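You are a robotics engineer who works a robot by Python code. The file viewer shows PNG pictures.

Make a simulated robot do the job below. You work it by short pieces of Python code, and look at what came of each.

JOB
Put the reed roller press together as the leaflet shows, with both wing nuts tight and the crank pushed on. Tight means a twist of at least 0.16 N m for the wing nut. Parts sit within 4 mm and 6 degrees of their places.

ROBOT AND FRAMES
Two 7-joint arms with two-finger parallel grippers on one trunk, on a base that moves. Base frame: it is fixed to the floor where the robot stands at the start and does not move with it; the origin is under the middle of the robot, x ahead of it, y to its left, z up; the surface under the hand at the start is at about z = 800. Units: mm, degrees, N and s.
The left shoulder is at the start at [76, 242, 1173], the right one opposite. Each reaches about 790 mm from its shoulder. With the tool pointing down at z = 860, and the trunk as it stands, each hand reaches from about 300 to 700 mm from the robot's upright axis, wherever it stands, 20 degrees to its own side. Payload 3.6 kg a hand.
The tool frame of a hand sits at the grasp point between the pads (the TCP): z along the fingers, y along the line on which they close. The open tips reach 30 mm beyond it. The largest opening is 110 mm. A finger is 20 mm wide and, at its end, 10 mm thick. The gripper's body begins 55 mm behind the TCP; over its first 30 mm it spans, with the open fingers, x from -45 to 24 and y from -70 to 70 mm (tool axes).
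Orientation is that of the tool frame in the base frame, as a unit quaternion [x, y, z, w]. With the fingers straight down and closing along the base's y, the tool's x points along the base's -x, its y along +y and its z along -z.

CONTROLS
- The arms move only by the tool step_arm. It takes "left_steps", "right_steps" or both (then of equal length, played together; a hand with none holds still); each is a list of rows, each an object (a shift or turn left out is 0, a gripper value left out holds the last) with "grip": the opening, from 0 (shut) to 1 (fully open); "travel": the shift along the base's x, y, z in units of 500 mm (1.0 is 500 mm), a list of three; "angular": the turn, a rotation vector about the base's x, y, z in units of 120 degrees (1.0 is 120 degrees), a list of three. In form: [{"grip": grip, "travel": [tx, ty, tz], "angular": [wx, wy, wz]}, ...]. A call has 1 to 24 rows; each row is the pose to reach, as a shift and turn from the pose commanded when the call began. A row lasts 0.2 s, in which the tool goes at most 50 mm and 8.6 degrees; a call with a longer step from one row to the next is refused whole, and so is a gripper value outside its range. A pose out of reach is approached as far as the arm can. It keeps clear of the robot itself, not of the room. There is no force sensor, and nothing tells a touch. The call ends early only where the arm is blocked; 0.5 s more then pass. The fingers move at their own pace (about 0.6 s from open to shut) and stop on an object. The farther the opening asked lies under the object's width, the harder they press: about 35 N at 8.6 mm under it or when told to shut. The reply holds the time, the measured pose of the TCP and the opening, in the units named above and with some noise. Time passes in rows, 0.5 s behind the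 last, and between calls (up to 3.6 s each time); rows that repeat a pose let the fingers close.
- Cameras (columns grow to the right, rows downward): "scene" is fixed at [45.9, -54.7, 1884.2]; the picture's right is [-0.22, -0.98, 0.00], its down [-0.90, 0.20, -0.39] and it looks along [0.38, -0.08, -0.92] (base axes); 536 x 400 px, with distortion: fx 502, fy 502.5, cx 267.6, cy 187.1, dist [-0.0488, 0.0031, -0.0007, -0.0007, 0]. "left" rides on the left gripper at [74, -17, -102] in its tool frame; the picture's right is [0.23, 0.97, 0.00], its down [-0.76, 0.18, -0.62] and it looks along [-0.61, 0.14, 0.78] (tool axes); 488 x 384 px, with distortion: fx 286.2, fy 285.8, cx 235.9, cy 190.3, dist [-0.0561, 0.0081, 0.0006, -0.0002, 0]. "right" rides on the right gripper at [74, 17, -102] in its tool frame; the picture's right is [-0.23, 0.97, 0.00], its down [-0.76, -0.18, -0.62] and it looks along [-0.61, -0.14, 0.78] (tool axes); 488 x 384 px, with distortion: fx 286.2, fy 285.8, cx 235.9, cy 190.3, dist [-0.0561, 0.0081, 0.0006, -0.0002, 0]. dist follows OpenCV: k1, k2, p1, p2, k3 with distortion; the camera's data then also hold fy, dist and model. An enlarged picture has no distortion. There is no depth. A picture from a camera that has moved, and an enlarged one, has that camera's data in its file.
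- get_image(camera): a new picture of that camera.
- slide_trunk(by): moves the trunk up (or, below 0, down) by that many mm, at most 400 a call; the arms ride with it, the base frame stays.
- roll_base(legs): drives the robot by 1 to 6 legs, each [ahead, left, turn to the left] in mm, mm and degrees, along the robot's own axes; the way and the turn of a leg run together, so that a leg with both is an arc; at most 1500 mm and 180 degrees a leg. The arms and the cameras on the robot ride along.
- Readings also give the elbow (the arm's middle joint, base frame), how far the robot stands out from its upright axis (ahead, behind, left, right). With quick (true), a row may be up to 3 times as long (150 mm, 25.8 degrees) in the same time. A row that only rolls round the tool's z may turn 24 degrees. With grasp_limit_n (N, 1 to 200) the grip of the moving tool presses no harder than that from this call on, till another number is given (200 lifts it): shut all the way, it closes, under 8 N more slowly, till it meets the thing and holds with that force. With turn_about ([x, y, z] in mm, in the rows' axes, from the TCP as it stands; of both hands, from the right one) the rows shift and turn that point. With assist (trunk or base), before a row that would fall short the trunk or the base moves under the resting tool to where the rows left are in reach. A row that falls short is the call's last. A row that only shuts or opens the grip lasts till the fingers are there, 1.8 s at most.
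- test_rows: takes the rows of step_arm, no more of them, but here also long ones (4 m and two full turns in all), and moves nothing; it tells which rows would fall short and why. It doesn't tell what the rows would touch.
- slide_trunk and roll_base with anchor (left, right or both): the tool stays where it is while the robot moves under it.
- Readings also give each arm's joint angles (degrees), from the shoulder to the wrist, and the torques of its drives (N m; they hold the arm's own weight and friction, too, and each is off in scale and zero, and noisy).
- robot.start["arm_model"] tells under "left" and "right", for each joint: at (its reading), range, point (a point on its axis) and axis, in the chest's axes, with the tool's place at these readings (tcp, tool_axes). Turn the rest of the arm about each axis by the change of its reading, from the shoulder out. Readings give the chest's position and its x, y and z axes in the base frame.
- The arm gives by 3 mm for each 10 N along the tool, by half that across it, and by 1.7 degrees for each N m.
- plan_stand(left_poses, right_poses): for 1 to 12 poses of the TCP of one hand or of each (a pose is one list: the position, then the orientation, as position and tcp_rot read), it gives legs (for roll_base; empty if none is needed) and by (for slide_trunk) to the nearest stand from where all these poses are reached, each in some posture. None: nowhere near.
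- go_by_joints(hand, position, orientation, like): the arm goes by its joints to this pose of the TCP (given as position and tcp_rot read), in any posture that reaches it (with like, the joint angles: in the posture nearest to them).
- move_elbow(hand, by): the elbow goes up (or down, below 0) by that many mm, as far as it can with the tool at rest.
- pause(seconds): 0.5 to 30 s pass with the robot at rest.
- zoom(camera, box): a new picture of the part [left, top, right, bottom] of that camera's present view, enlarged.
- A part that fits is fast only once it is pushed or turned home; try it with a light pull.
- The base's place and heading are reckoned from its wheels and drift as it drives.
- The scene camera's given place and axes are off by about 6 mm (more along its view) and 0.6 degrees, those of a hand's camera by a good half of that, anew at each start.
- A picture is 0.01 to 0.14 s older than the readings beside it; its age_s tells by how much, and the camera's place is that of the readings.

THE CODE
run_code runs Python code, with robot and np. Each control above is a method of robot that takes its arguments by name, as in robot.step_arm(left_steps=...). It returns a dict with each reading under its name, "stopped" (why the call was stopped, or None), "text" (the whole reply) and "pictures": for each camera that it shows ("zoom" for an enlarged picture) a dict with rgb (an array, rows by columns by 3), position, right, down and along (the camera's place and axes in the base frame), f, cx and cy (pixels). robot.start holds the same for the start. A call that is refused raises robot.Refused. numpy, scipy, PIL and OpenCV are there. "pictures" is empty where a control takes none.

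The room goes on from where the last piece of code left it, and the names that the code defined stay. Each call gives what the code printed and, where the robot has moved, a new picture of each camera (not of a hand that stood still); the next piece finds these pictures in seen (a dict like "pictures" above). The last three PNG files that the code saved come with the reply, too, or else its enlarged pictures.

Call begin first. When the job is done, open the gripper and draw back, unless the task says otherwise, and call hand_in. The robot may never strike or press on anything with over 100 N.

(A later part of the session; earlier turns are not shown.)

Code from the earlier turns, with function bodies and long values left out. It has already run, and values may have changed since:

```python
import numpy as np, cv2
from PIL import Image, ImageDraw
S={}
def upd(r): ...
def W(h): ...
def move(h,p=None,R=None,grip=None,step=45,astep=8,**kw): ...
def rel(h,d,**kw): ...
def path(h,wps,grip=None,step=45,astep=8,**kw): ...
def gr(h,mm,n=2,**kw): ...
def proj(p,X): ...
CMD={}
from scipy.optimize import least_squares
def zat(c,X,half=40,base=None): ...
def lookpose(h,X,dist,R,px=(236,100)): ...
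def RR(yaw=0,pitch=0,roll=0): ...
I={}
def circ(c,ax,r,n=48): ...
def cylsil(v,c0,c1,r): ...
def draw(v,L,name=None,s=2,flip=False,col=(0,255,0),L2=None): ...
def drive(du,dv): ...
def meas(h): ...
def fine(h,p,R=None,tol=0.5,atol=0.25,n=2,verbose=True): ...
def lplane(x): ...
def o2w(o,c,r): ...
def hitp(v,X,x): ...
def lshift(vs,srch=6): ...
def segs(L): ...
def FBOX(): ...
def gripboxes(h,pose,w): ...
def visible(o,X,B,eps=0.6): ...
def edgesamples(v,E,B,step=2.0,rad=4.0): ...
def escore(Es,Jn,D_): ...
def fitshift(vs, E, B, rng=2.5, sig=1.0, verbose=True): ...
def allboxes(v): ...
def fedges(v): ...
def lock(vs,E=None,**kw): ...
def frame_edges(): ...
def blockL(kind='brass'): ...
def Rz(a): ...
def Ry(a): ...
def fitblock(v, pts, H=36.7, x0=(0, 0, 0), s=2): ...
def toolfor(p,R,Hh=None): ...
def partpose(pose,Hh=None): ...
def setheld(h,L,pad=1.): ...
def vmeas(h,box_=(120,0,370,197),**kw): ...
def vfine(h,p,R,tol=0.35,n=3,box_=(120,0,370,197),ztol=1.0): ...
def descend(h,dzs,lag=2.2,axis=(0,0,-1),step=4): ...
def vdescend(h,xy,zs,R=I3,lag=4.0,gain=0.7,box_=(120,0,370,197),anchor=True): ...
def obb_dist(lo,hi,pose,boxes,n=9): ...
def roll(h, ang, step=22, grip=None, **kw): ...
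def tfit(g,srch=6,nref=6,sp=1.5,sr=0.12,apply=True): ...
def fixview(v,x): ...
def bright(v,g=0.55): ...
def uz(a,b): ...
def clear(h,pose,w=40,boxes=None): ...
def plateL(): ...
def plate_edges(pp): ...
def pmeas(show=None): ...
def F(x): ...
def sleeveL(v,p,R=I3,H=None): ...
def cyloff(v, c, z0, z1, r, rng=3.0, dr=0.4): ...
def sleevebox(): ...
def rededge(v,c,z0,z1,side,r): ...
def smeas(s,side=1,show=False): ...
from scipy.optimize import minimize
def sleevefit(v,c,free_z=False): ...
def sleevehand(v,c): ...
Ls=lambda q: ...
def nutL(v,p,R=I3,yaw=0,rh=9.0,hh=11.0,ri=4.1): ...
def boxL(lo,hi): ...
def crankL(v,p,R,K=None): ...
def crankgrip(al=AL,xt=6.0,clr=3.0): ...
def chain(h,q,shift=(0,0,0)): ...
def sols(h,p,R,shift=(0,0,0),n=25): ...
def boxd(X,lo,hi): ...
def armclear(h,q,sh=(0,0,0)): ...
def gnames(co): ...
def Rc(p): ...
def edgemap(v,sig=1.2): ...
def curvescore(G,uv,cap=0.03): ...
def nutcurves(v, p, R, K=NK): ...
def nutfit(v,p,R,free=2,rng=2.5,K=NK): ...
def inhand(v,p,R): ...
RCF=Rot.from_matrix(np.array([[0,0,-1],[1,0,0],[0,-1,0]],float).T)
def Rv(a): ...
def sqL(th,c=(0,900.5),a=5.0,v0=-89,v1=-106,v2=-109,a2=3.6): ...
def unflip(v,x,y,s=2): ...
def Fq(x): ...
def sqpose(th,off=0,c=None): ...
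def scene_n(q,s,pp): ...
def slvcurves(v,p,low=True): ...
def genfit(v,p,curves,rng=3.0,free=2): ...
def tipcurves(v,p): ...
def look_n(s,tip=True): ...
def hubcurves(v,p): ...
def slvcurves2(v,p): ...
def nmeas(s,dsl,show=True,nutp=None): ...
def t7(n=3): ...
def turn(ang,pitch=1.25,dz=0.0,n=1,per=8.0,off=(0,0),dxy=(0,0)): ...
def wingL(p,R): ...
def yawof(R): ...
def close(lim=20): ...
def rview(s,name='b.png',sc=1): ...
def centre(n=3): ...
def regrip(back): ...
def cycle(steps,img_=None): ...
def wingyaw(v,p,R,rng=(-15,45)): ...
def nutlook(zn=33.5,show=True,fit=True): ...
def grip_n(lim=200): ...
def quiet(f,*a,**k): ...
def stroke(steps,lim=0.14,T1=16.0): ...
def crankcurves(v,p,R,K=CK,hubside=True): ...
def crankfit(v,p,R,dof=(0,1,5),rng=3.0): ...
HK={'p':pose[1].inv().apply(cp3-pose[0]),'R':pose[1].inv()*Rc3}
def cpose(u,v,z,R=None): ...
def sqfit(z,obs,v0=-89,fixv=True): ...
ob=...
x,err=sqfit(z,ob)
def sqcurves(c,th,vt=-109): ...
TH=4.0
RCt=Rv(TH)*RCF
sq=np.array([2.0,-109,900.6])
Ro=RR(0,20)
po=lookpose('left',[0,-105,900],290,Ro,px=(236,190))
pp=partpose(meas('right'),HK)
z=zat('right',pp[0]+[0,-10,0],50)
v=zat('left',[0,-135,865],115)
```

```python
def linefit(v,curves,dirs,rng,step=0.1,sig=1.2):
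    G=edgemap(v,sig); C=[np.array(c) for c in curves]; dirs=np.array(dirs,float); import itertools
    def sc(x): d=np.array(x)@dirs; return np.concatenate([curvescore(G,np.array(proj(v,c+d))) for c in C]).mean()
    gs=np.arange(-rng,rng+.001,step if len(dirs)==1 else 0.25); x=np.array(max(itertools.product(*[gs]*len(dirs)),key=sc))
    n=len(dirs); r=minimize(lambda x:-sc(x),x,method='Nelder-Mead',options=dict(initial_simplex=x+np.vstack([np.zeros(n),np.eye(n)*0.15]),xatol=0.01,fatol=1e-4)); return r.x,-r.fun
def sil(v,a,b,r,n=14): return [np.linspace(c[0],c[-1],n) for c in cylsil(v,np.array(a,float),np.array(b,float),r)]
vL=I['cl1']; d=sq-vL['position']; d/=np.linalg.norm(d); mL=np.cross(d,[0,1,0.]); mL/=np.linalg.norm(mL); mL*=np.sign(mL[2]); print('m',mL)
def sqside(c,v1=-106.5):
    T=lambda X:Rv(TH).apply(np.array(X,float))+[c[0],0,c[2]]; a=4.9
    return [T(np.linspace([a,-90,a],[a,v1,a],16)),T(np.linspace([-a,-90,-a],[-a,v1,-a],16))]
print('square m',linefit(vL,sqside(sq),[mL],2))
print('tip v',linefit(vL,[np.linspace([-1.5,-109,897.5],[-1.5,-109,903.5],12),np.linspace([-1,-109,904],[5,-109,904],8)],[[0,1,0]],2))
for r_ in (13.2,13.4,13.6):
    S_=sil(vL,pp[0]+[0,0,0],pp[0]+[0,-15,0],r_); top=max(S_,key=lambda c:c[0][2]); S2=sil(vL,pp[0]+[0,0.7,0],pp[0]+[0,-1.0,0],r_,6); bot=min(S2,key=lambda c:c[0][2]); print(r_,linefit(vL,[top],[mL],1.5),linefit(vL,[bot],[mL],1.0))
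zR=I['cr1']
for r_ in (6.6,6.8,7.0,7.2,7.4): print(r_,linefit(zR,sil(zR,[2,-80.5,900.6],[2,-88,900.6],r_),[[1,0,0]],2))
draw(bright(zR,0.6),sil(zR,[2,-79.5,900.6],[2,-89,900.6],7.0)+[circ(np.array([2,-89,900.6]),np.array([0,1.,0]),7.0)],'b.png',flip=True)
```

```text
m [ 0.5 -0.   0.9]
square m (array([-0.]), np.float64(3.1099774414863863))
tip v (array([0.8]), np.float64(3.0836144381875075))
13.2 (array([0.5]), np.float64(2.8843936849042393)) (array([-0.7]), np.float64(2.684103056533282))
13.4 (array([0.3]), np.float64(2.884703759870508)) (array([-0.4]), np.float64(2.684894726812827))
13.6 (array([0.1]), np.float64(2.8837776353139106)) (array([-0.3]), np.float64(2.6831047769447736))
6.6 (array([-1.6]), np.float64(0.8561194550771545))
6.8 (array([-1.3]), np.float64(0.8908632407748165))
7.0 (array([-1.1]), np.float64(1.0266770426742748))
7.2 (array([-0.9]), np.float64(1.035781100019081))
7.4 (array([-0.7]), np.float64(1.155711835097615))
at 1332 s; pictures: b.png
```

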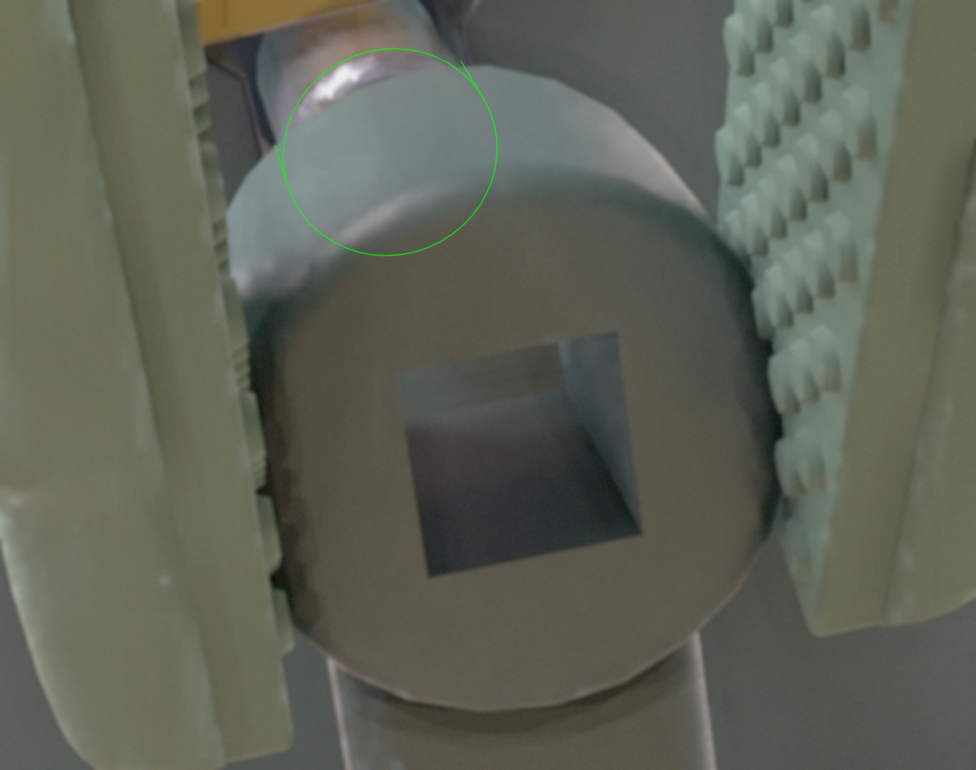

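```python
def cmeas(show=True):
    upd(robot.pause(seconds=0.7)); pp=partpose(meas('right'),HK); v=zat('left',[0,-105,900],50)
    # square (only its free part) and hub top in the side view
    vin=pp[0][1]+1.5; v1=max(vin+1.5,-106.5)
    ms,s1=linefit(v,sqside(sq,v1),[mL],1.5) if v1<-94 else (np.array([np.nan]),0)
    top=max(sil(v,pp[0]+[0,-0.5,0],pp[0]+[0,-15,0],13.6),key=lambda c:c[0][2]); mh,s2=linefit(v,[top],[mL],1.8)
    a=np.radians(np.linspace(95,200,20)); rim=pp[0]+Rv(TH).apply(np.c_[13.0*np.cos(a),np.zeros(20),13.0*np.sin(a)]); dv,s3=linefit(v,[rim+mL*mh[0]],[[0,1,0]],3)
    m=(pp[0]-sq)@mL+mh[0]-0.15-(ms[0] if s1 else 0); du=pp[0][0]-1.85; dz=(m-du*mL[0])/mL[2]
    rot=np.degrees((pp[1]*RCt.inv()).as_rotvec())
    print('read',pp[0].round(2).tolist(),'du %.2f dz %.2f face v %.1f'%(du,dz,pp[0][1]+dv[0]),'(ms %.2f mh %.2f sc %.1f %.1f %.1f)'%(ms[0],mh[0],s1,s2,s3),'rot',rot.round(1).tolist(),'cmd lag',(meas('right')[0]-CMD['right'][0]).round(1).tolist(),'T',np.round(S['right_joint torques'],1).tolist(),'w',W('right'))
    if show:
        draw(bright(v,0.7),[top+mL*mh[0],rim+mL*mh[0]+[0,dv[0],0]],'a.png',flip=True)
        z=zat('right',pp[0]+[0,-10,0],50); draw(bright(z,0.6),sqL(TH,sq[[0,2]],4.95,-89,-106.9,-109,3.5),'b.png',flip=True,s=1)
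    return du,dz,pp[0][1]+dv[0]
du,dz,fv=cmeas()
rel('right',[-du*0.5,7,-dz*0.5],step=5,verbose=False); du,dz,fv=cmeas()
rel('right',[-du*0.5,(-110.5-fv)*0.8,-dz*0.5],step=5,verbose=False); du,dz,fv=cmeas()
```

```text
read [1.45, -123.63, 901.54] du -0.40 dz 0.85 face v -122.1 (ms -0.04 mh 0.11 sc 3.1 2.8 3.1) rot [-0.1, 0.2, 0.3] cmd lag [0.4, -0.3, 0.3] T [11.5, 2.8, 7.5, 2.3, 0.6, -0.2, 0.0] w 24.3
read [1.61, -115.18, 900.81] du -0.24 dz 0.13 face v -114.9 (ms -0.02 mh 0.14 sc 3.1 3.0 3.2) rot [-0.1, 0.2, 0.3] cmd lag [0.3, 1.1, 0.0] T [11.7, 2.8, 7.6, 2.4, 0.6, -0.2, 0.0] w 24.3
read [2.41, -112.66, 899.89] du 0.56 dz -0.12 face v -112.0 (ms 0.01 mh 0.74 sc 3.1 2.9 3.2) rot [-0.0, 0.1, 0.3] cmd lag [1.0, 0.1, -0.8] T [11.5, 2.8, 7.6, 2.3, 0.6, -0.2, -0.0] w 24.3
at 1335 s; pictures: scene, right, a.png, b.png
```

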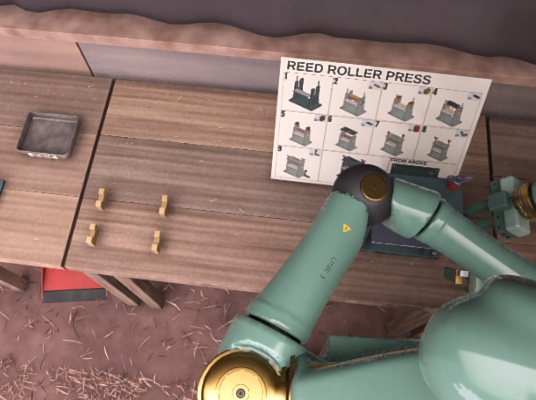

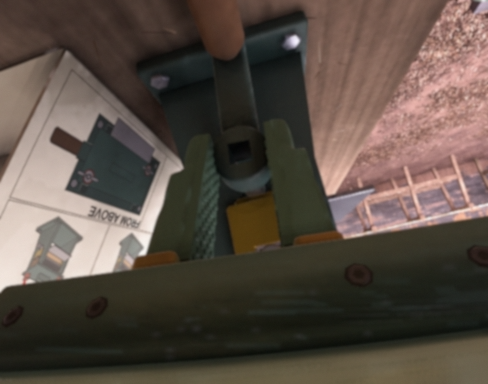

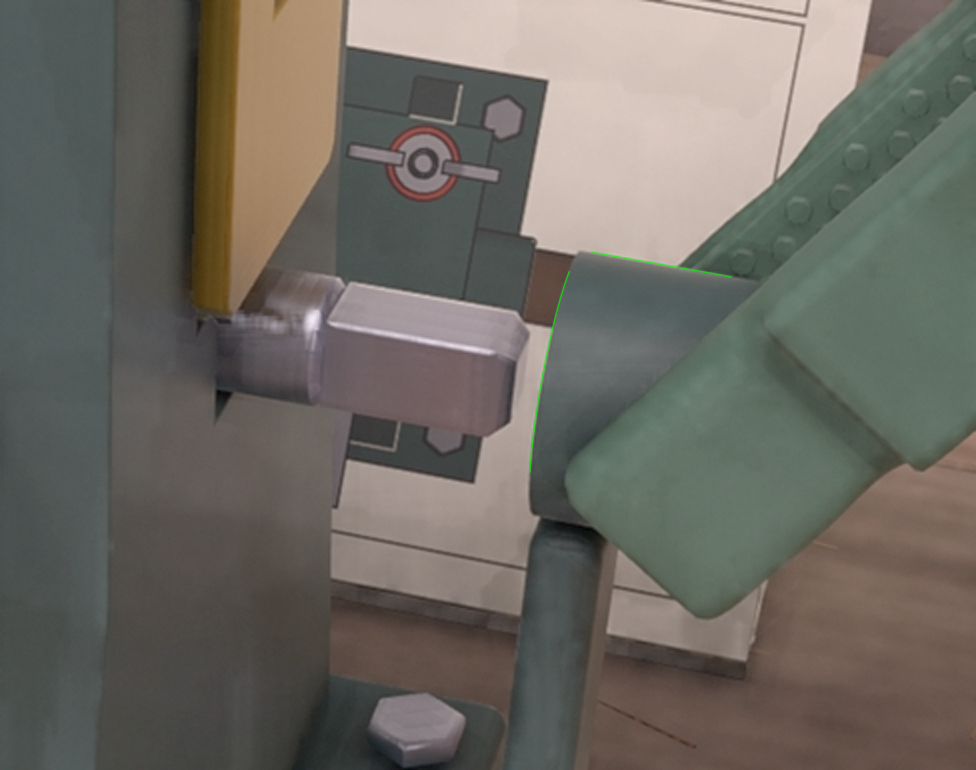

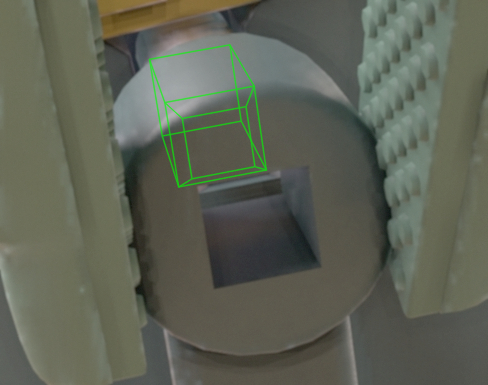

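```python
for i in range(5):
    g=0.4 if fv<-108.5 else 0.0
    rel('right',[-du*g,2.0,-dz*g],step=5,verbose=False); du,dz,fv=cmeas()
    if (meas('right')[0]-CMD['right'][0])[1]<-2.2: print('lag'); break
```

```text
read [2.36, -110.58, 901.03] du 0.51 dz 0.17 face v -109.3 (ms -0.00 mh -0.00 sc 3.1 3.0 2.8) rot [-0.1, 0.1, 0.3] cmd lag [1.2, 0.2, 0.3] T [11.5, 2.3, 7.5, 2.4, 0.6, -0.2, -0.0] w 24.3
read [1.68, -108.61, 901.0] du -0.17 dz 0.22 face v -107.6 (ms 0.00 mh 0.07 sc 3.0 3.0 2.6) rot [-0.0, 0.2, 0.3] cmd lag [0.7, 0.2, 0.3] T [11.6, 2.4, 7.7, 2.3, 0.6, -0.2, -0.0] w 24.3
read [1.4, -105.64, 899.81] du -0.45 dz 0.14 face v -105.3 (ms -0.29 mh 0.74 sc 3.2 2.9 2.3) rot [-0.1, 0.1, 0.3] cmd lag [0.4, 1.1, -0.9] T [11.6, 2.3, 7.4, 2.3, 0.6, -0.2, -0.0] w 24.3
read [2.83, -105.41, 899.42] du 0.98 dz -0.57 face v -103.8 (ms -0.33 mh 0.42 sc 3.3 2.9 2.4) rot [-0.1, 0.1, 0.2] cmd lag [1.8, -0.6, -1.3] T [11.5, 2.7, 7.6, 2.4, 0.6, -0.2, 0.0] w 24.3
read [1.2, -102.71, 899.6] du -0.65 dz 0.44 face v -102.0 (ms -0.43 mh 1.03 sc 3.0 3.1 2.2) rot [-0.1, 0.2, 0.3] cmd lag [0.2, 0.1, -1.1] T [11.6, 2.5, 7.6, 2.5, 0.6, -0.2, -0.0] w 24.3
at 1342 s; pictures: scene, right, a.png, b.png
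```

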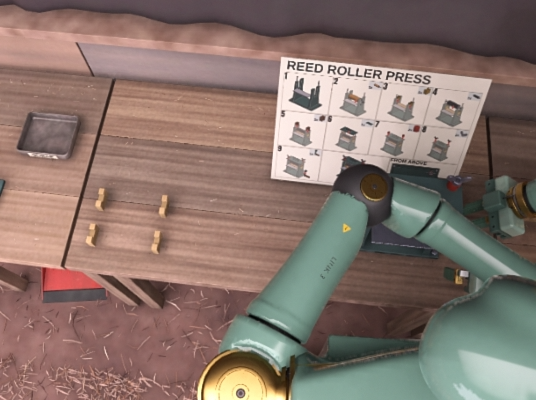

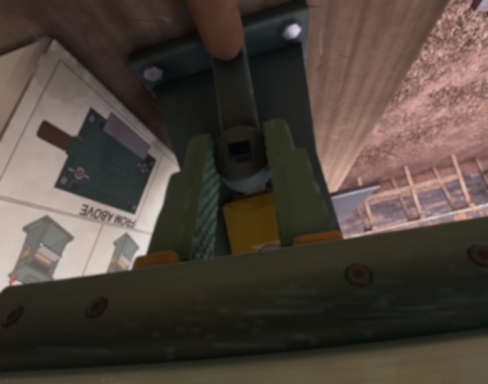

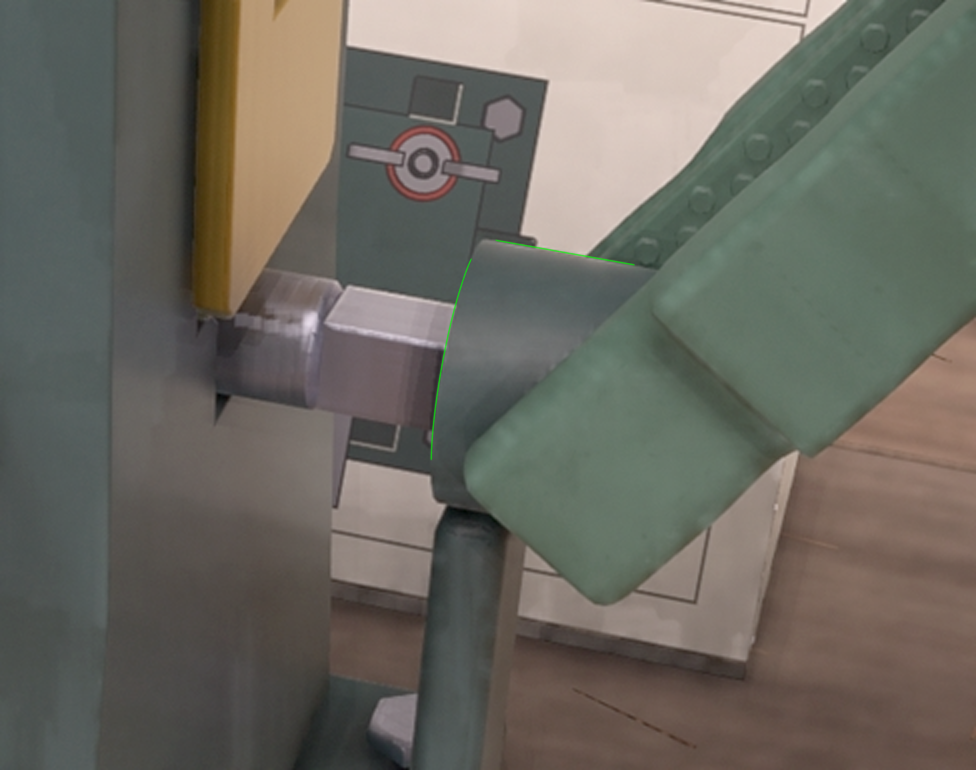

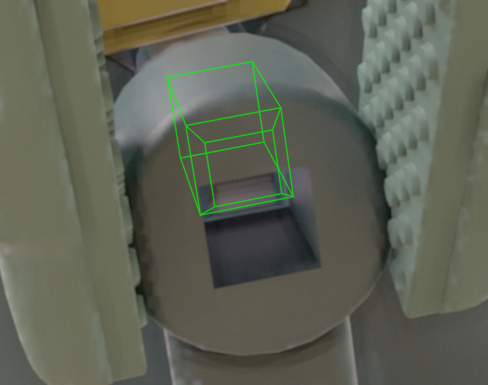

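```python
for i in range(7):
    rel('right',[0,2.5 if fv<-94 else 1.5,0],step=5,verbose=False); du,dz,fv=cmeas()
    if (meas('right')[0]-CMD['right'][0])[1]<-2.0: print('lag'); break
```

```text
read [2.98, -99.14, 899.26] du 1.13 dz -0.70 face v -98.5 (ms -0.56 mh 0.22 sc 2.9 2.9 2.1) rot [-0.0, 0.0, 0.3] cmd lag [1.9, 1.1, -1.5] T [11.6, 2.5, 7.8, 2.5, 0.6, -0.2, -0.0] w 24.3
read [2.17, -97.03, 900.17] du 0.32 dz -0.04 face v -96.9 (ms -0.53 mh 0.04 sc 2.9 3.1 2.1) rot [-0.0, 0.0, 0.3] cmd lag [1.1, 0.7, -0.5] T [11.6, 2.5, 7.5, 2.6, 0.6, -0.2, -0.0] w 24.3
read [1.38, -94.5, 899.68] du -0.47 dz -0.62 face v -94.3 (ms nan mh 0.48 sc 0.0 3.0 2.0) rot [0.0, 0.1, 0.3] cmd lag [0.4, 0.8, -1.1] T [11.3, 2.5, 7.1, 2.2, 0.4, -0.2, -0.0] w 24.3
read [2.92, -92.95, 899.67] du 1.07 dz -1.11 face v -92.2 (ms nan mh 0.08 sc 0.0 3.0 2.2) rot [-0.1, 0.1, 0.2] cmd lag [1.9, -0.2, -1.0] T [11.8, 2.2, 7.5, 2.3, 0.5, -0.2, -0.0] w 24.3
read [2.89, -91.8, 900.28] du 1.04 dz -0.92 face v -91.5 (ms nan mh -0.28 sc 0.0 3.0 2.2) rot [-0.1, 0.1, 0.3] cmd lag [1.9, -0.5, -0.4] T [12.1, 2.2, 7.9, 2.3, 0.6, -0.4, -0.0] w 24.3
read [1.83, -90.59, 899.21] du -0.02 dz -0.32 face v -89.8 (ms nan mh 1.15 sc 0.0 3.0 2.1) rot [-0.1, 0.1, 0.3] cmd lag [0.8, -0.8, -1.5] T [11.7, 2.2, 7.5, 2.4, 0.6, -0.2, -0.0] w 24.3
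read [1.73, -89.2, 899.61] du -0.12 dz -0.42 face v -88.7 (ms nan mh 0.72 sc 0.0 3.0 2.0) rot [-0.1, 0.0, 0.3] cmd lag [0.7, -0.9, -1.1] T [11.7, 2.3, 7.4, 2.5, 0.6, -0.2, -0.0] w 24.3
at 1351 s; pictures: scene, right, a.png, b.png
```

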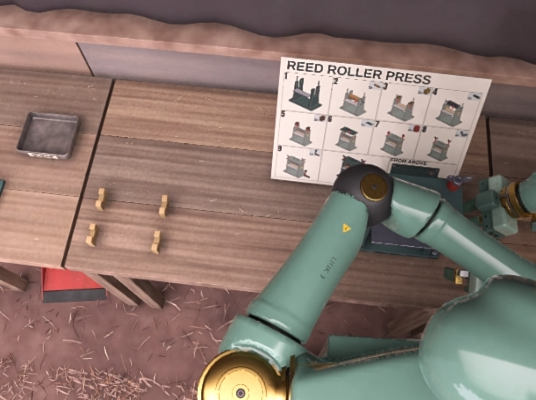

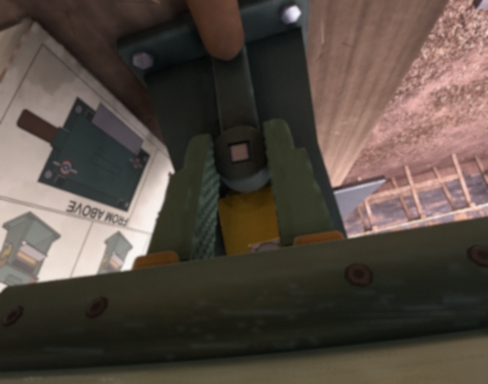

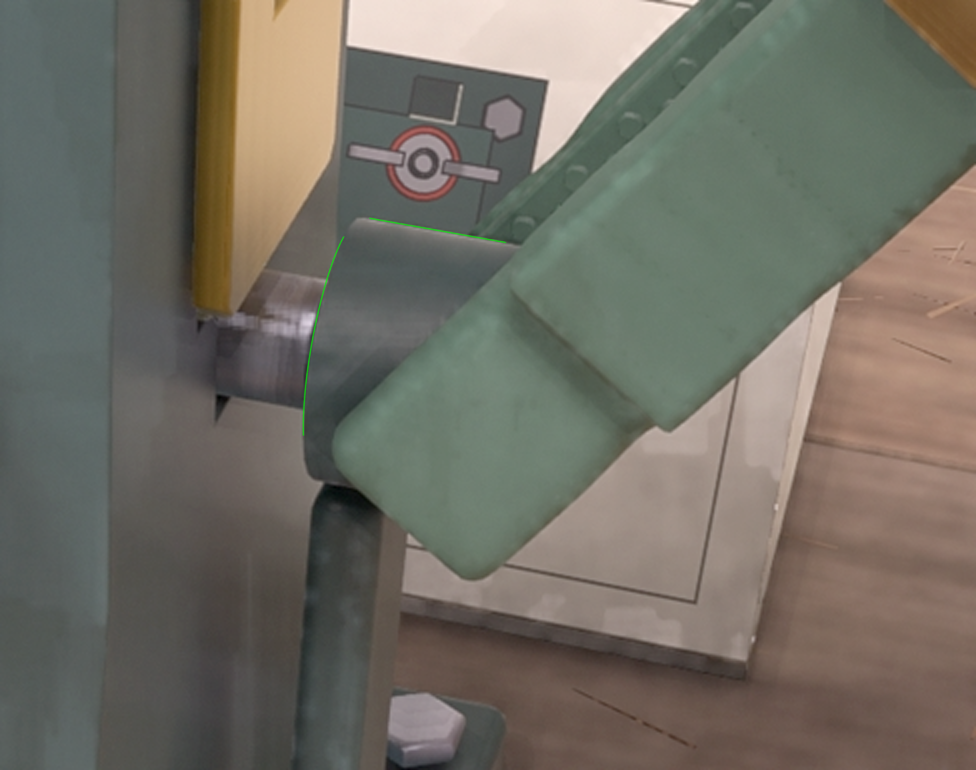

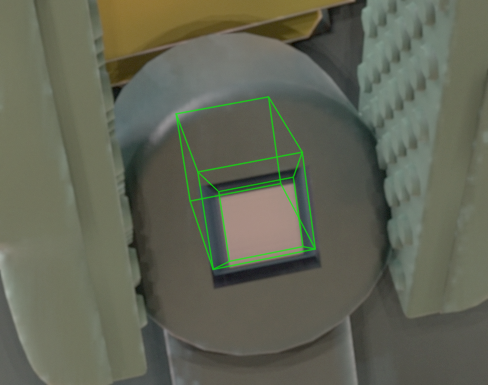

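```python
Tfree=np.array(S['right_joint torques'])
def force(h,T0):
    q=np.array(S[h+'_joint angles']); pts,ax=chain(h,q); pc=partpose(meas(h),HK)[0]
    J=np.array([np.cross(ax[i],(pc-pts[i])/1000) for i in range(7)]); dT=np.array(S[h+'_joint torques'])-T0; w=np.array([.3,.3,.3,.4,1,1,1])
    return np.linalg.lstsq(J*w[:,None],dT*w,rcond=None)[0]
for i in range(8):
    rel('right',[0,1.1,0],step=5,verbose=False); du,dz,fv=cmeas(); Fh=force('right',Tfree); print('    F',Fh.round(1))
    if (meas('right')[0]-CMD['right'][0])[1]<-4.0 or abs(Fh[1])>18: print('lag'); break
```

```text
read [2.28, -87.7, 899.32] du 0.43 dz -0.75 face v -87.2 (ms nan mh 0.68 sc 0.0 3.0 2.3) rot [-0.0, 0.1, 0.1] cmd lag [1.2, -0.5, -1.4] T [12.4, 1.6, 8.2, 3.1, 0.8, -0.3, -0.0] w 24.3
    F [0.1 1.4 1.6]
read [2.52, -87.96, 900.25] du 0.67 dz -2.04 face v -86.5 (ms nan mh -1.22 sc 0.0 2.9 2.4) rot [-0.1, 0.1, 0.1] cmd lag [1.4, -1.9, -0.4] T [11.8, 0.3, 8.0, 4.0, 1.1, -0.4, 0.0] w 24.3
    F [-0.8  4.5  0.7]
read [2.76, -87.91, 900.04] du 0.91 dz -2.22 face v -86.5 (ms nan mh -1.20 sc 0.0 3.0 2.2) rot [-0.1, 0.2, 0.1] cmd lag [1.7, -2.9, -0.6] T [12.6, -0.7, 8.7, 4.1, 1.2, -0.8, 0.0] w 24.3
    F [0.9 6.9 1. ]
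read [2.76, -87.91, 899.89] du 0.91 dz -2.39 face v -86.7 (ms nan mh -1.21 sc 0.0 2.9 2.2) rot [-0.1, 0.2, 0.2] cmd lag [1.7, -4.0, -0.8] T [11.9, -1.7, 8.3, 4.4, 1.2, -1.0, 0.0] w 24.3
    F [ 1.2  9.6 -1.1]
lag
at 1356 s; pictures: scene, a.png, b.png
```

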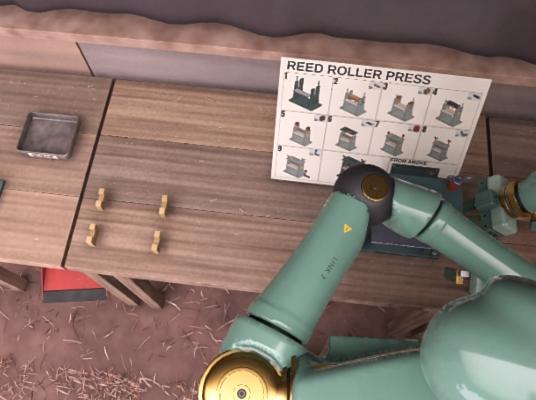

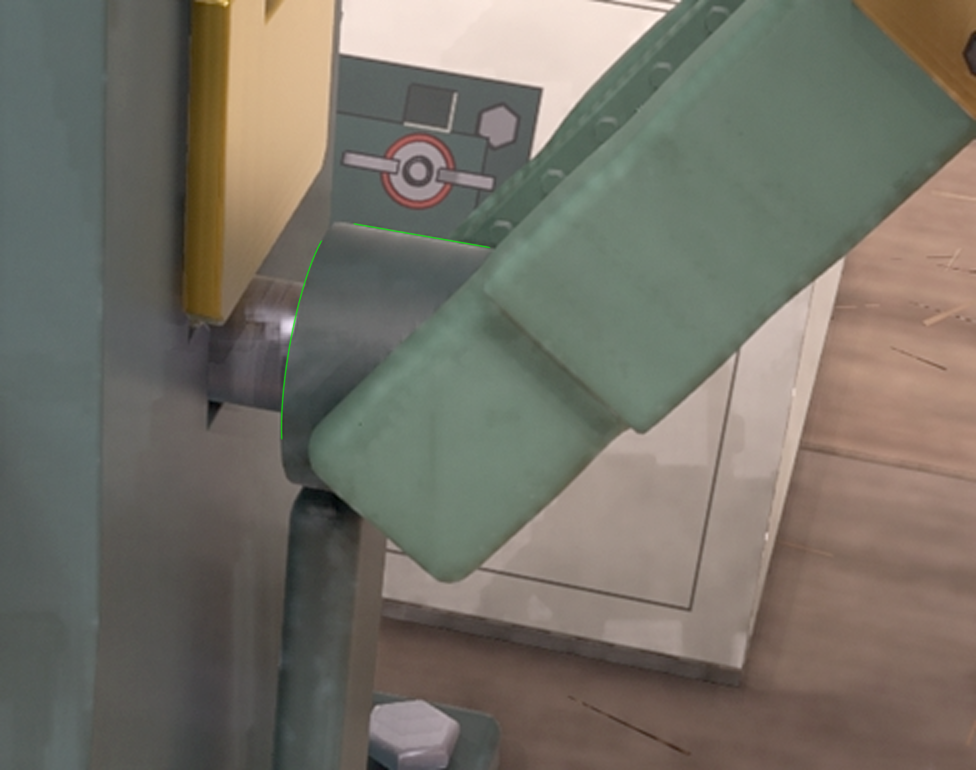

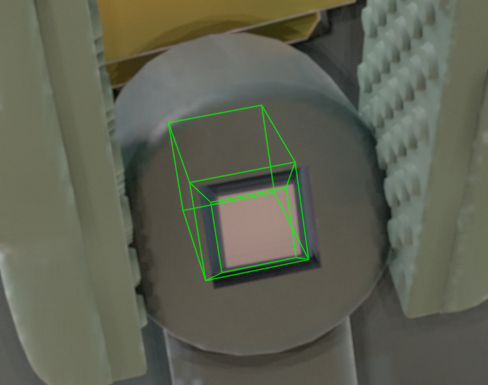

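```python
def tipoff():
    pp=partpose(meas('right'),HK); z=zat('right',pp[0]+[0,-20,0],30); return z
ims=[bright(tipoff(),0.6)['rgb'][::-1,::-1]]
for i in range(3):
    rel('right',[0,1.3,0],step=5,verbose=False); du,dz,fv=cmeas(False); Fh=force('right',Tfree); print('    F',Fh.round(1))
    if abs(Fh[1])>21: break
ims.append(bright(tipoff(),0.6)['rgb'][::-1,::-1])
lag=(CMD['right'][0]-meas('right')[0])[1]; print('unload',lag)
rel('right',[0,-lag,0],step=2,verbose=False); du,dz,fv=cmeas(False); print('    F',force('right',Tfree).round(1))
for i in range(4):
    rel('right',[0,-1.2,0],step=5,verbose=False); du,dz,fv=cmeas(); Fh=force('right',Tfree); print('    F',Fh.round(1))
    if Fh[1]<-6: break
ims.append(bright(tipoff(),0.6)['rgb'][::-1,::-1])
Image.fromarray(np.hstack([cv2.resize(i_,(400,316)) for i_ in ims])).save('c.png')
```

```text
read [1.81, -87.79, 899.18] du -0.04 dz -0.10 face v -87.7 (ms nan mh 1.36 sc 0.0 2.9 2.3) rot [-0.4, 0.1, 0.2] cmd lag [0.8, -5.1, -1.4] T [12.6, -3.7, 9.3, 5.6, 1.8, -1.4, 0.1] w 24.3
    F [ 1.2 13.8  0.6]
read [2.37, -88.24, 899.78] du 0.52 dz -0.51 face v -87.7 (ms nan mh 0.50 sc 0.0 2.9 2.5) rot [-0.5, 0.2, 0.1] cmd lag [1.3, -6.8, -0.7] T [12.7, -4.7, 9.5, 6.1, 2.0, -1.5, 0.1] w 24.1
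    F [ 1.1 15.9  0.7]
read [2.54, -87.82, 899.11] du 0.69 dz -0.38 face v -87.8 (ms nan mh 1.18 sc 0.0 2.9 2.3) rot [-0.6, 0.2, 0.1] cmd lag [1.5, -7.7, -1.3] T [12.9, -5.8, 10.0, 6.1, 2.1, -1.9, 0.1] w 24.3
    F [ 2.5 18.7  0. ]
unload 7.663655606325321
read [2.13, -87.37, 899.2] du 0.28 dz -0.57 face v -86.6 (ms nan mh 0.94 sc 0.0 3.0 2.4) rot [-0.6, 0.1, 0.0] cmd lag [1.0, 0.4, -1.3] T [11.3, 1.5, 7.6, 3.1, 0.8, -0.2, -0.1] w 24.3
    F [-0.5  2.  -0.2]
read [1.69, -88.21, 899.67] du -0.16 dz -0.40 face v -87.6 (ms nan mh 0.69 sc 0.0 3.0 2.4) rot [-0.5, 0.1, 0.0] cmd lag [0.6, 0.8, -0.8] T [11.4, 3.1, 7.1, 2.4, 0.6, -0.0, -0.1] w 24.3
    F [-0.6 -1.4  0.1]
read [2.25, -88.85, 899.33] du 0.40 dz -0.57 face v -88.0 (ms nan mh 0.83 sc 0.0 2.9 2.2) rot [-0.5, 0.2, 0.1] cmd lag [1.2, 1.3, -1.2] T [12.0, 3.3, 7.6, 1.5, 0.3, -0.3, -0.0] w 24.3
    F [ 1.5 -1.7 -0.3]
read [2.2, -88.84, 899.41] du 0.35 dz -0.55 face v -88.0 (ms nan mh 0.77 sc 0.0 2.9 2.2) rot [-0.4, 0.2, 0.2] cmd lag [1.2, 2.5, -1.1] T [12.1, 3.7, 7.6, 1.2, 0.1, -0.3, -0.0] w 24.3
    F [ 1.9 -2.4 -0.3]
read [2.37, -89.55, 900.06] du 0.52 dz -1.16 face v -88.8 (ms nan mh -0.30 sc 0.0 3.0 2.2) rot [-0.3, 0.1, 0.1] cmd lag [1.3, 3.0, -0.5] T [11.6, 4.7, 7.0, 1.2, 0.1, 0.2, -0.0] w 24.3
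    F [ 0.  -5.1  0.2]
at 1366 s; pictures: scene, a.png, b.png, c.png
```

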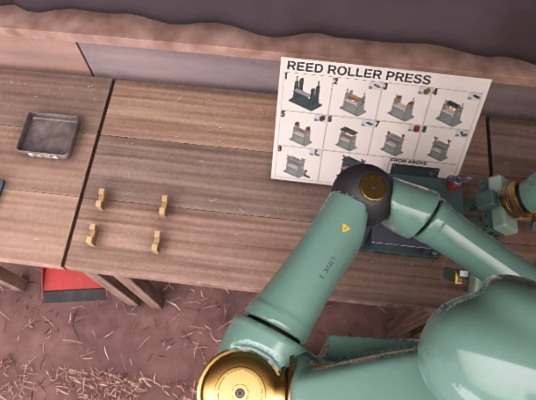

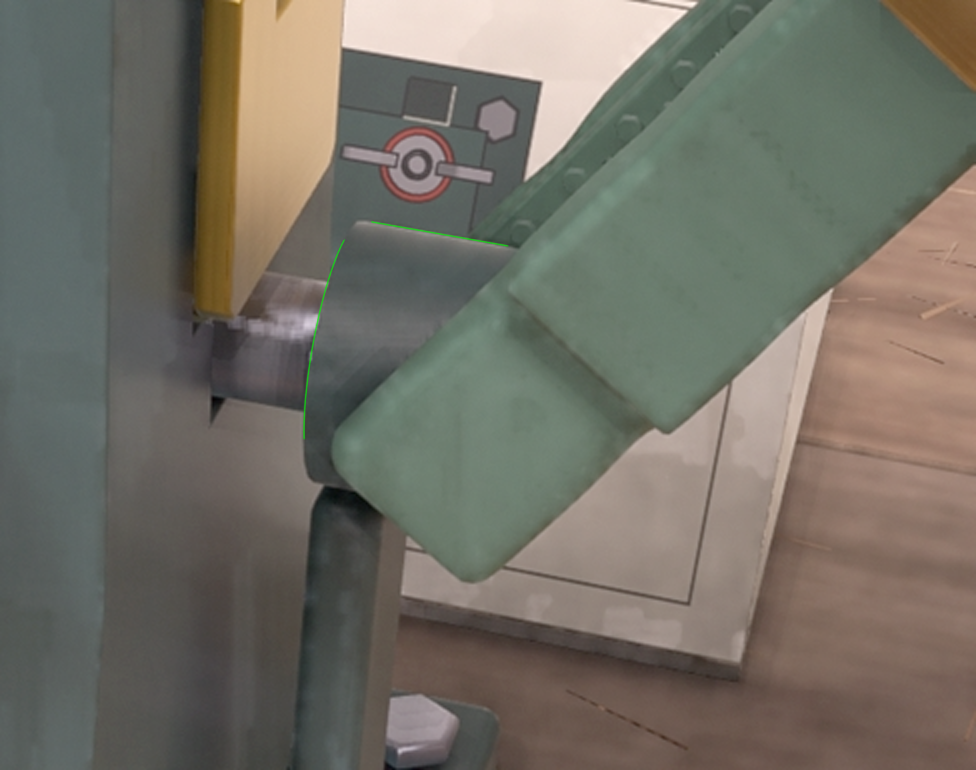

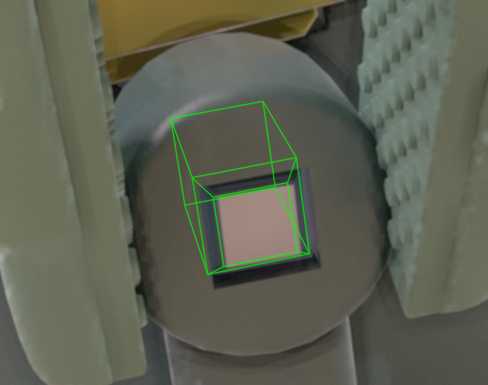

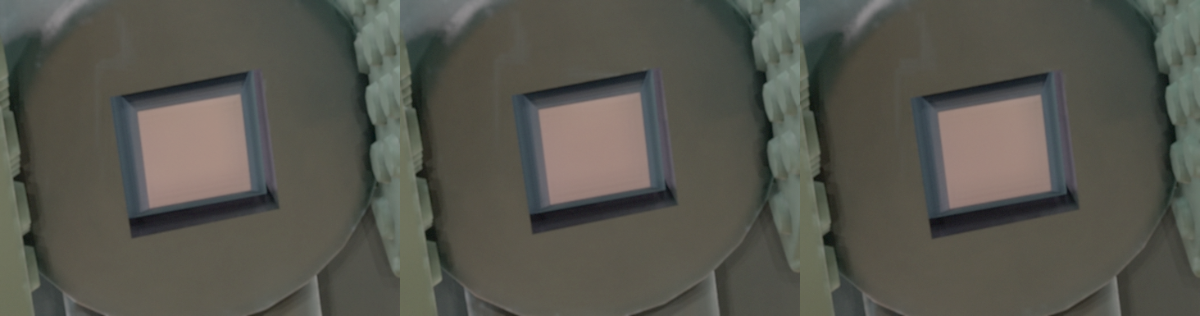

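```python
rel('right',[0,4.0,0],step=2,verbose=False); du,dz,fv=cmeas(False); print(force('right',Tfree).round(1))
p,R=CMD['right']; c0=partpose((p,R),HK)[0]; Rr=Rv(-4.0)
move('right',c0+Rr.apply(p-c0),Rr*R,step=3,astep=1.5,verbose=False); upd(robot.pause(seconds=0.6))
pp=partpose(meas('right'),HK); print(pp[0],np.degrees((pp[1]*RCF.inv()).as_rotvec()))
gr('right',48,n=4); pm,Rm=meas('right'); CMD['right']=(pm,Rm)
move('right',pm+[0,-14,32],Rm,step=8,verbose=False); move('right',pm+[-8,-30,62],Rm,step=12); upd(robot.pause(seconds=1.5))
v=zat('left',[0,-115,865],100); I['cl3']=v; draw(bright(v,0.7),crankL(v,np.array([2,-88,900.3]),RCF),'a.png',flip=True)
z=zat('right',[0,-110,862],85); I['cr3']=z; draw(bright(z,0.6),crankL(z,np.array([2,-88.5,900.3]),RCF),'b.png',flip=True)
```

```text
read [2.13, -89.77, 899.81] du 0.28 dz -1.40 face v -87.9 (ms nan mh -0.29 sc 0.0 3.0 2.2) rot [-0.4, 0.1, -0.1] cmd lag [1.0, -1.2, -0.7] T [11.6, 1.4, 7.6, 3.5, 0.9, -0.2, -0.1] w 24.3
[-1.   2.1  0.7]
[  1.7 -88.  899.7] [-0.4  0.2  0. ]
right pos [   1.  -116.2  918.1] err [-0.2  1.  -0.2] rot err [ 0.1  0.1 -0.3] w 47.9 J [ 77.5  58.3 -91.1 111.6 -96.8  56.7 121. ]
right pos [  -5.9 -147.   981.9] err [ 0.7 -0.2  1.9] rot err [-0. -0.  0.] w 47.9 J [ 83.4  65.7 -87.4 116.8 -92.7  65.4 117.5]
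at 1374 s; pictures: scene, right, a.png, b.png
```

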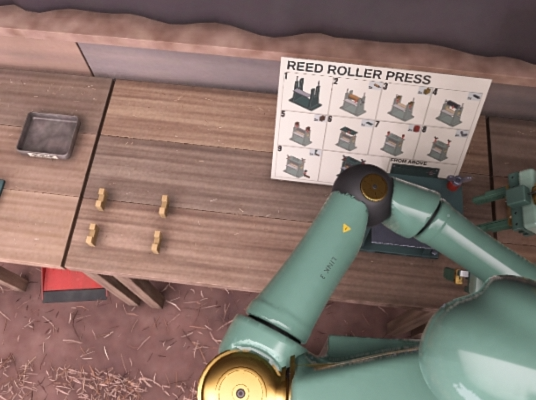

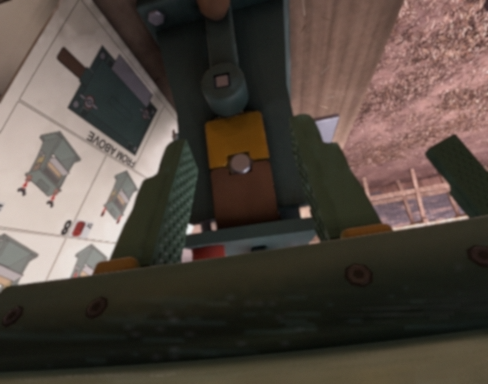

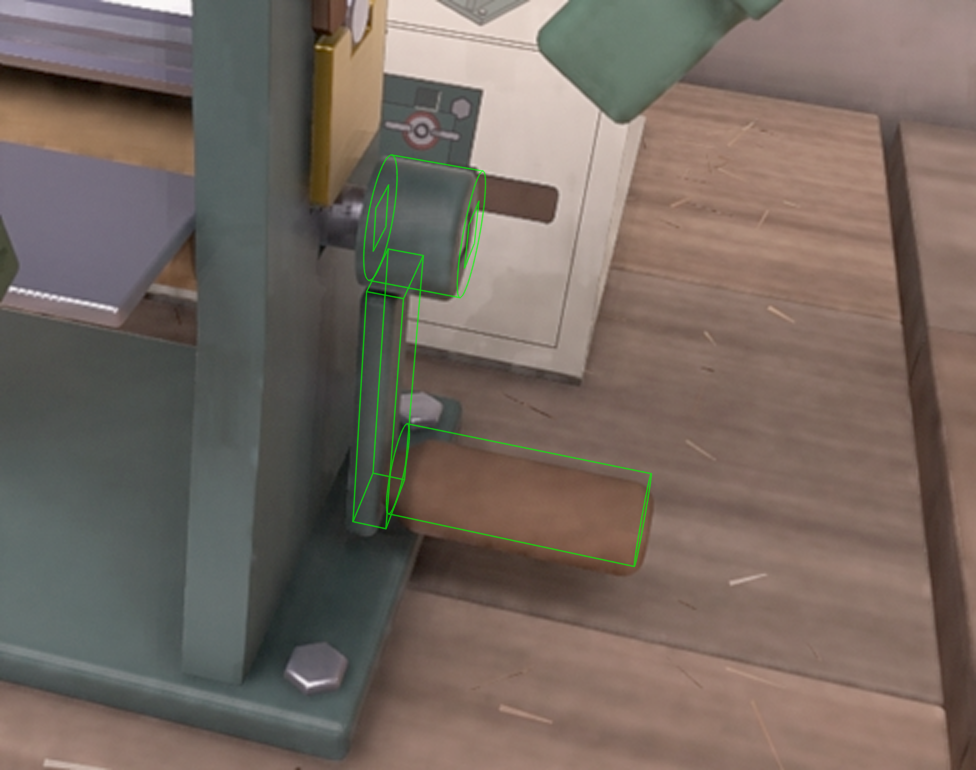

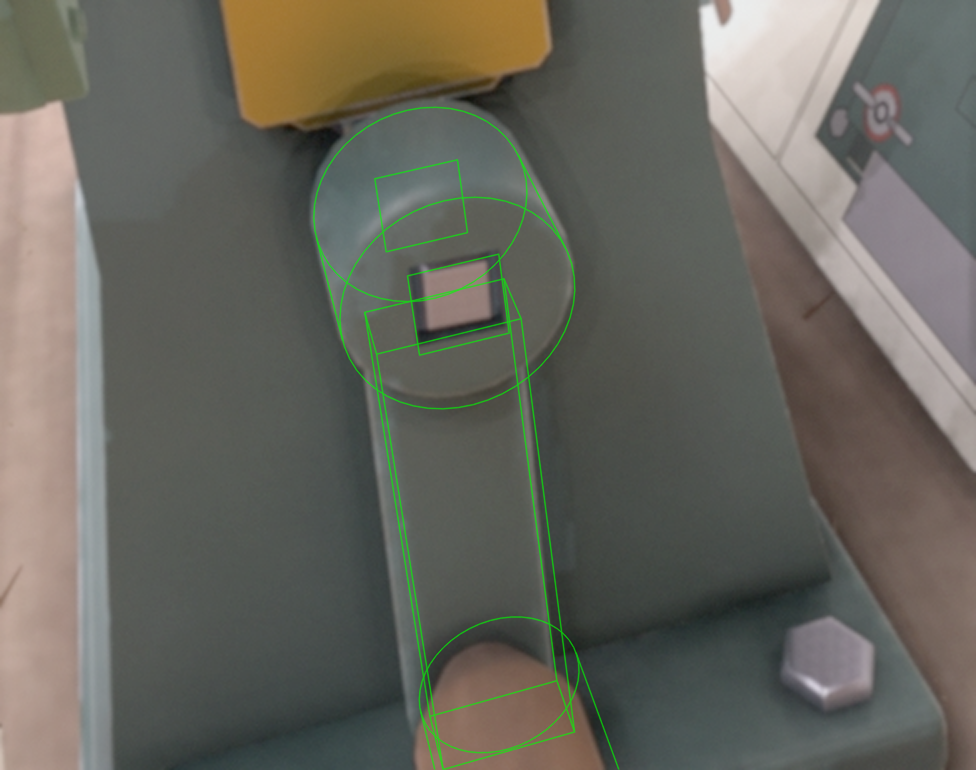

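```python
path('right',[((-30,-190,1060),RR(90,32)),((-60,-235,1140),RR(85,25))],grip=1.0,step=25)
z=zat('right',[0,-85,935],150); Image.fromarray(cv2.resize(bright(z,0.65)['rgb'][::-1,::-1],None,fx=2,fy=2)).save('a.png')
path('left',[((-165,-70,1050),RR(5,25)),((-170,-10,1060),RR(0,25))],step=25); upd(robot.pause(seconds=0.8))
v=zat('left',[0,-20,930],165); I['fin1']=v; Image.fromarray(cv2.resize(bright(v,0.7)['rgb'][::-1,::-1],None,fx=2,fy=2)).save('b.png')
```

```text
right pos [ -61.4 -233.7 1139.5] err [-1.4  1.3 -0.5] rot err [ 0.2 -0.4  0.1] w 110.1 J [104.2  80.3 -75.6 125.9 -94.5 102.8 114.4]
Traceback (most recent call last):
  File "code223", line 3, in <module>
    path('left',[((-165,-70,1050),RR(5,25)),((-170,-10,1060),RR(0,25))],step=25); upd(robot.pause(seconds=0.8))
    ~~~~^^^^^^^^^^^^^^^^^^^^^^^^^^^^^^^^^^^^^^^^^^^^^^^^^^^^^^^^^^^^^^^^^^^^^^^^
  File "code12", line 11, in play
    if 'would fall short' in t: raise Short(t)
                                ^^^^^^^^^^^^^^
Short: left hand would fall short: row 3, 4, 5, 6, 7 (row 3: the arm would meet the robot's body; short by 7.0 mm and 1.0 degrees; the last pose is in reach with the trunk moved by 300.0 mm; with assist the robot looks for a place from which the rows are in reach)
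at 1376 s; pictures: scene, right, a.png
```

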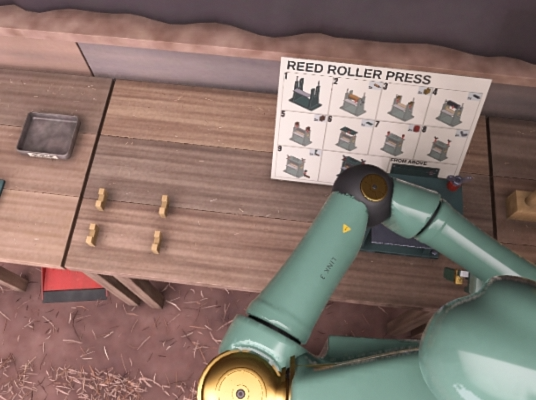

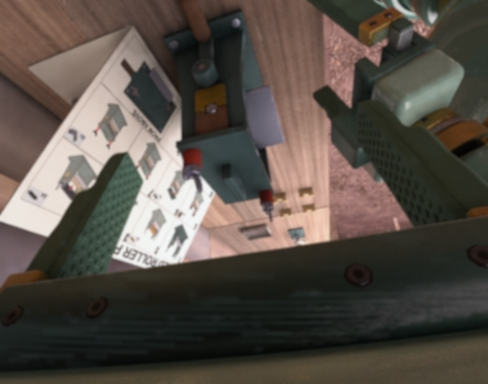

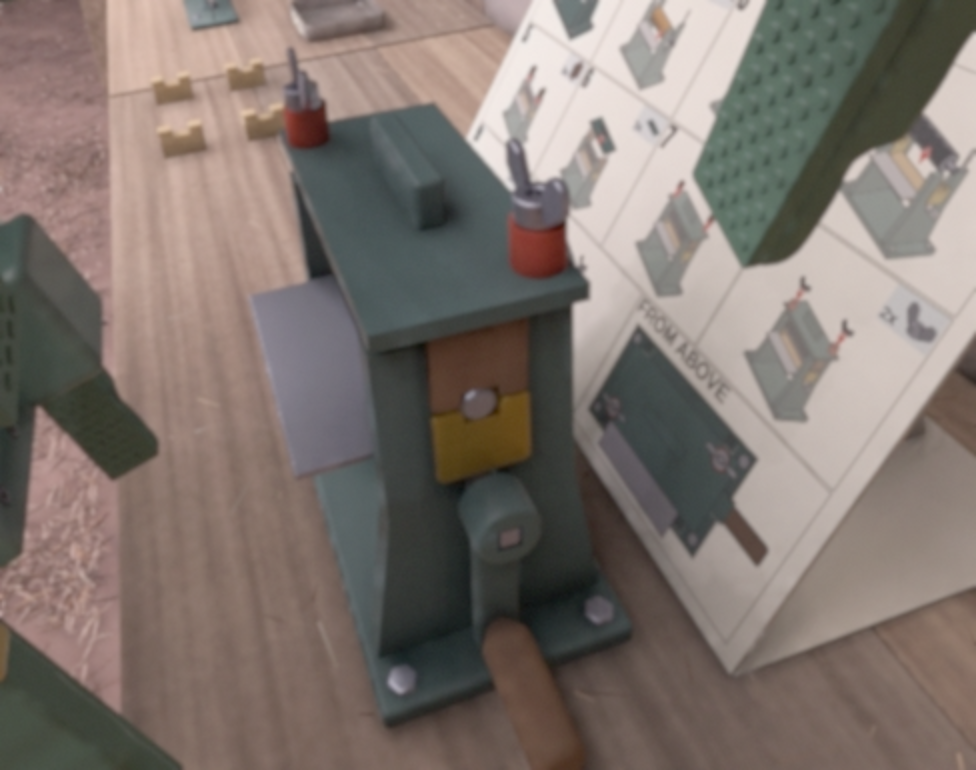

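```python
move('left',(-150,-60,1070),RR(10,20),step=25); upd(robot.pause(seconds=0.7))
v=zat('left',[0,-20,925],170); I['fin1']=v; Image.fromarray(cv2.resize(bright(v,0.7)['rgb'][::-1,::-1],None,fx=2,fy=2)).save('a.png')
path('left',[((-120,60,1130),RR(30,10)),((-60,200,1080),RR(0,20)),((-20,190,1000),RR(0,25))],step=35); upd(robot.pause(seconds=0.7))
v=zat('left',[108,130,840],150); Image.fromarray(cv2.resize(bright(v,0.9)['rgb'][::-1,::-1],None,fx=2,fy=2)).save('b.png')
```

```text
left pos [-149.4  -60.6 1070.4] err [ 0.6 -0.6  0.4] rot err [-0.2  0.2  0. ] w 110.0 J [ 109.7  -13.4  -88.6  111.1 -135.1  120.2  -89.6]
left pos [-21.6 189.9 998.1] err [-1.6 -0.1 -1.9] rot err [ 0.2  0.2 -0.3] w 110.0 J [  97.9   42.2  -99.2  132.8 -151.5  100.  -119.7]
at 1381 s; pictures: scene, left, a.png, b.png
```

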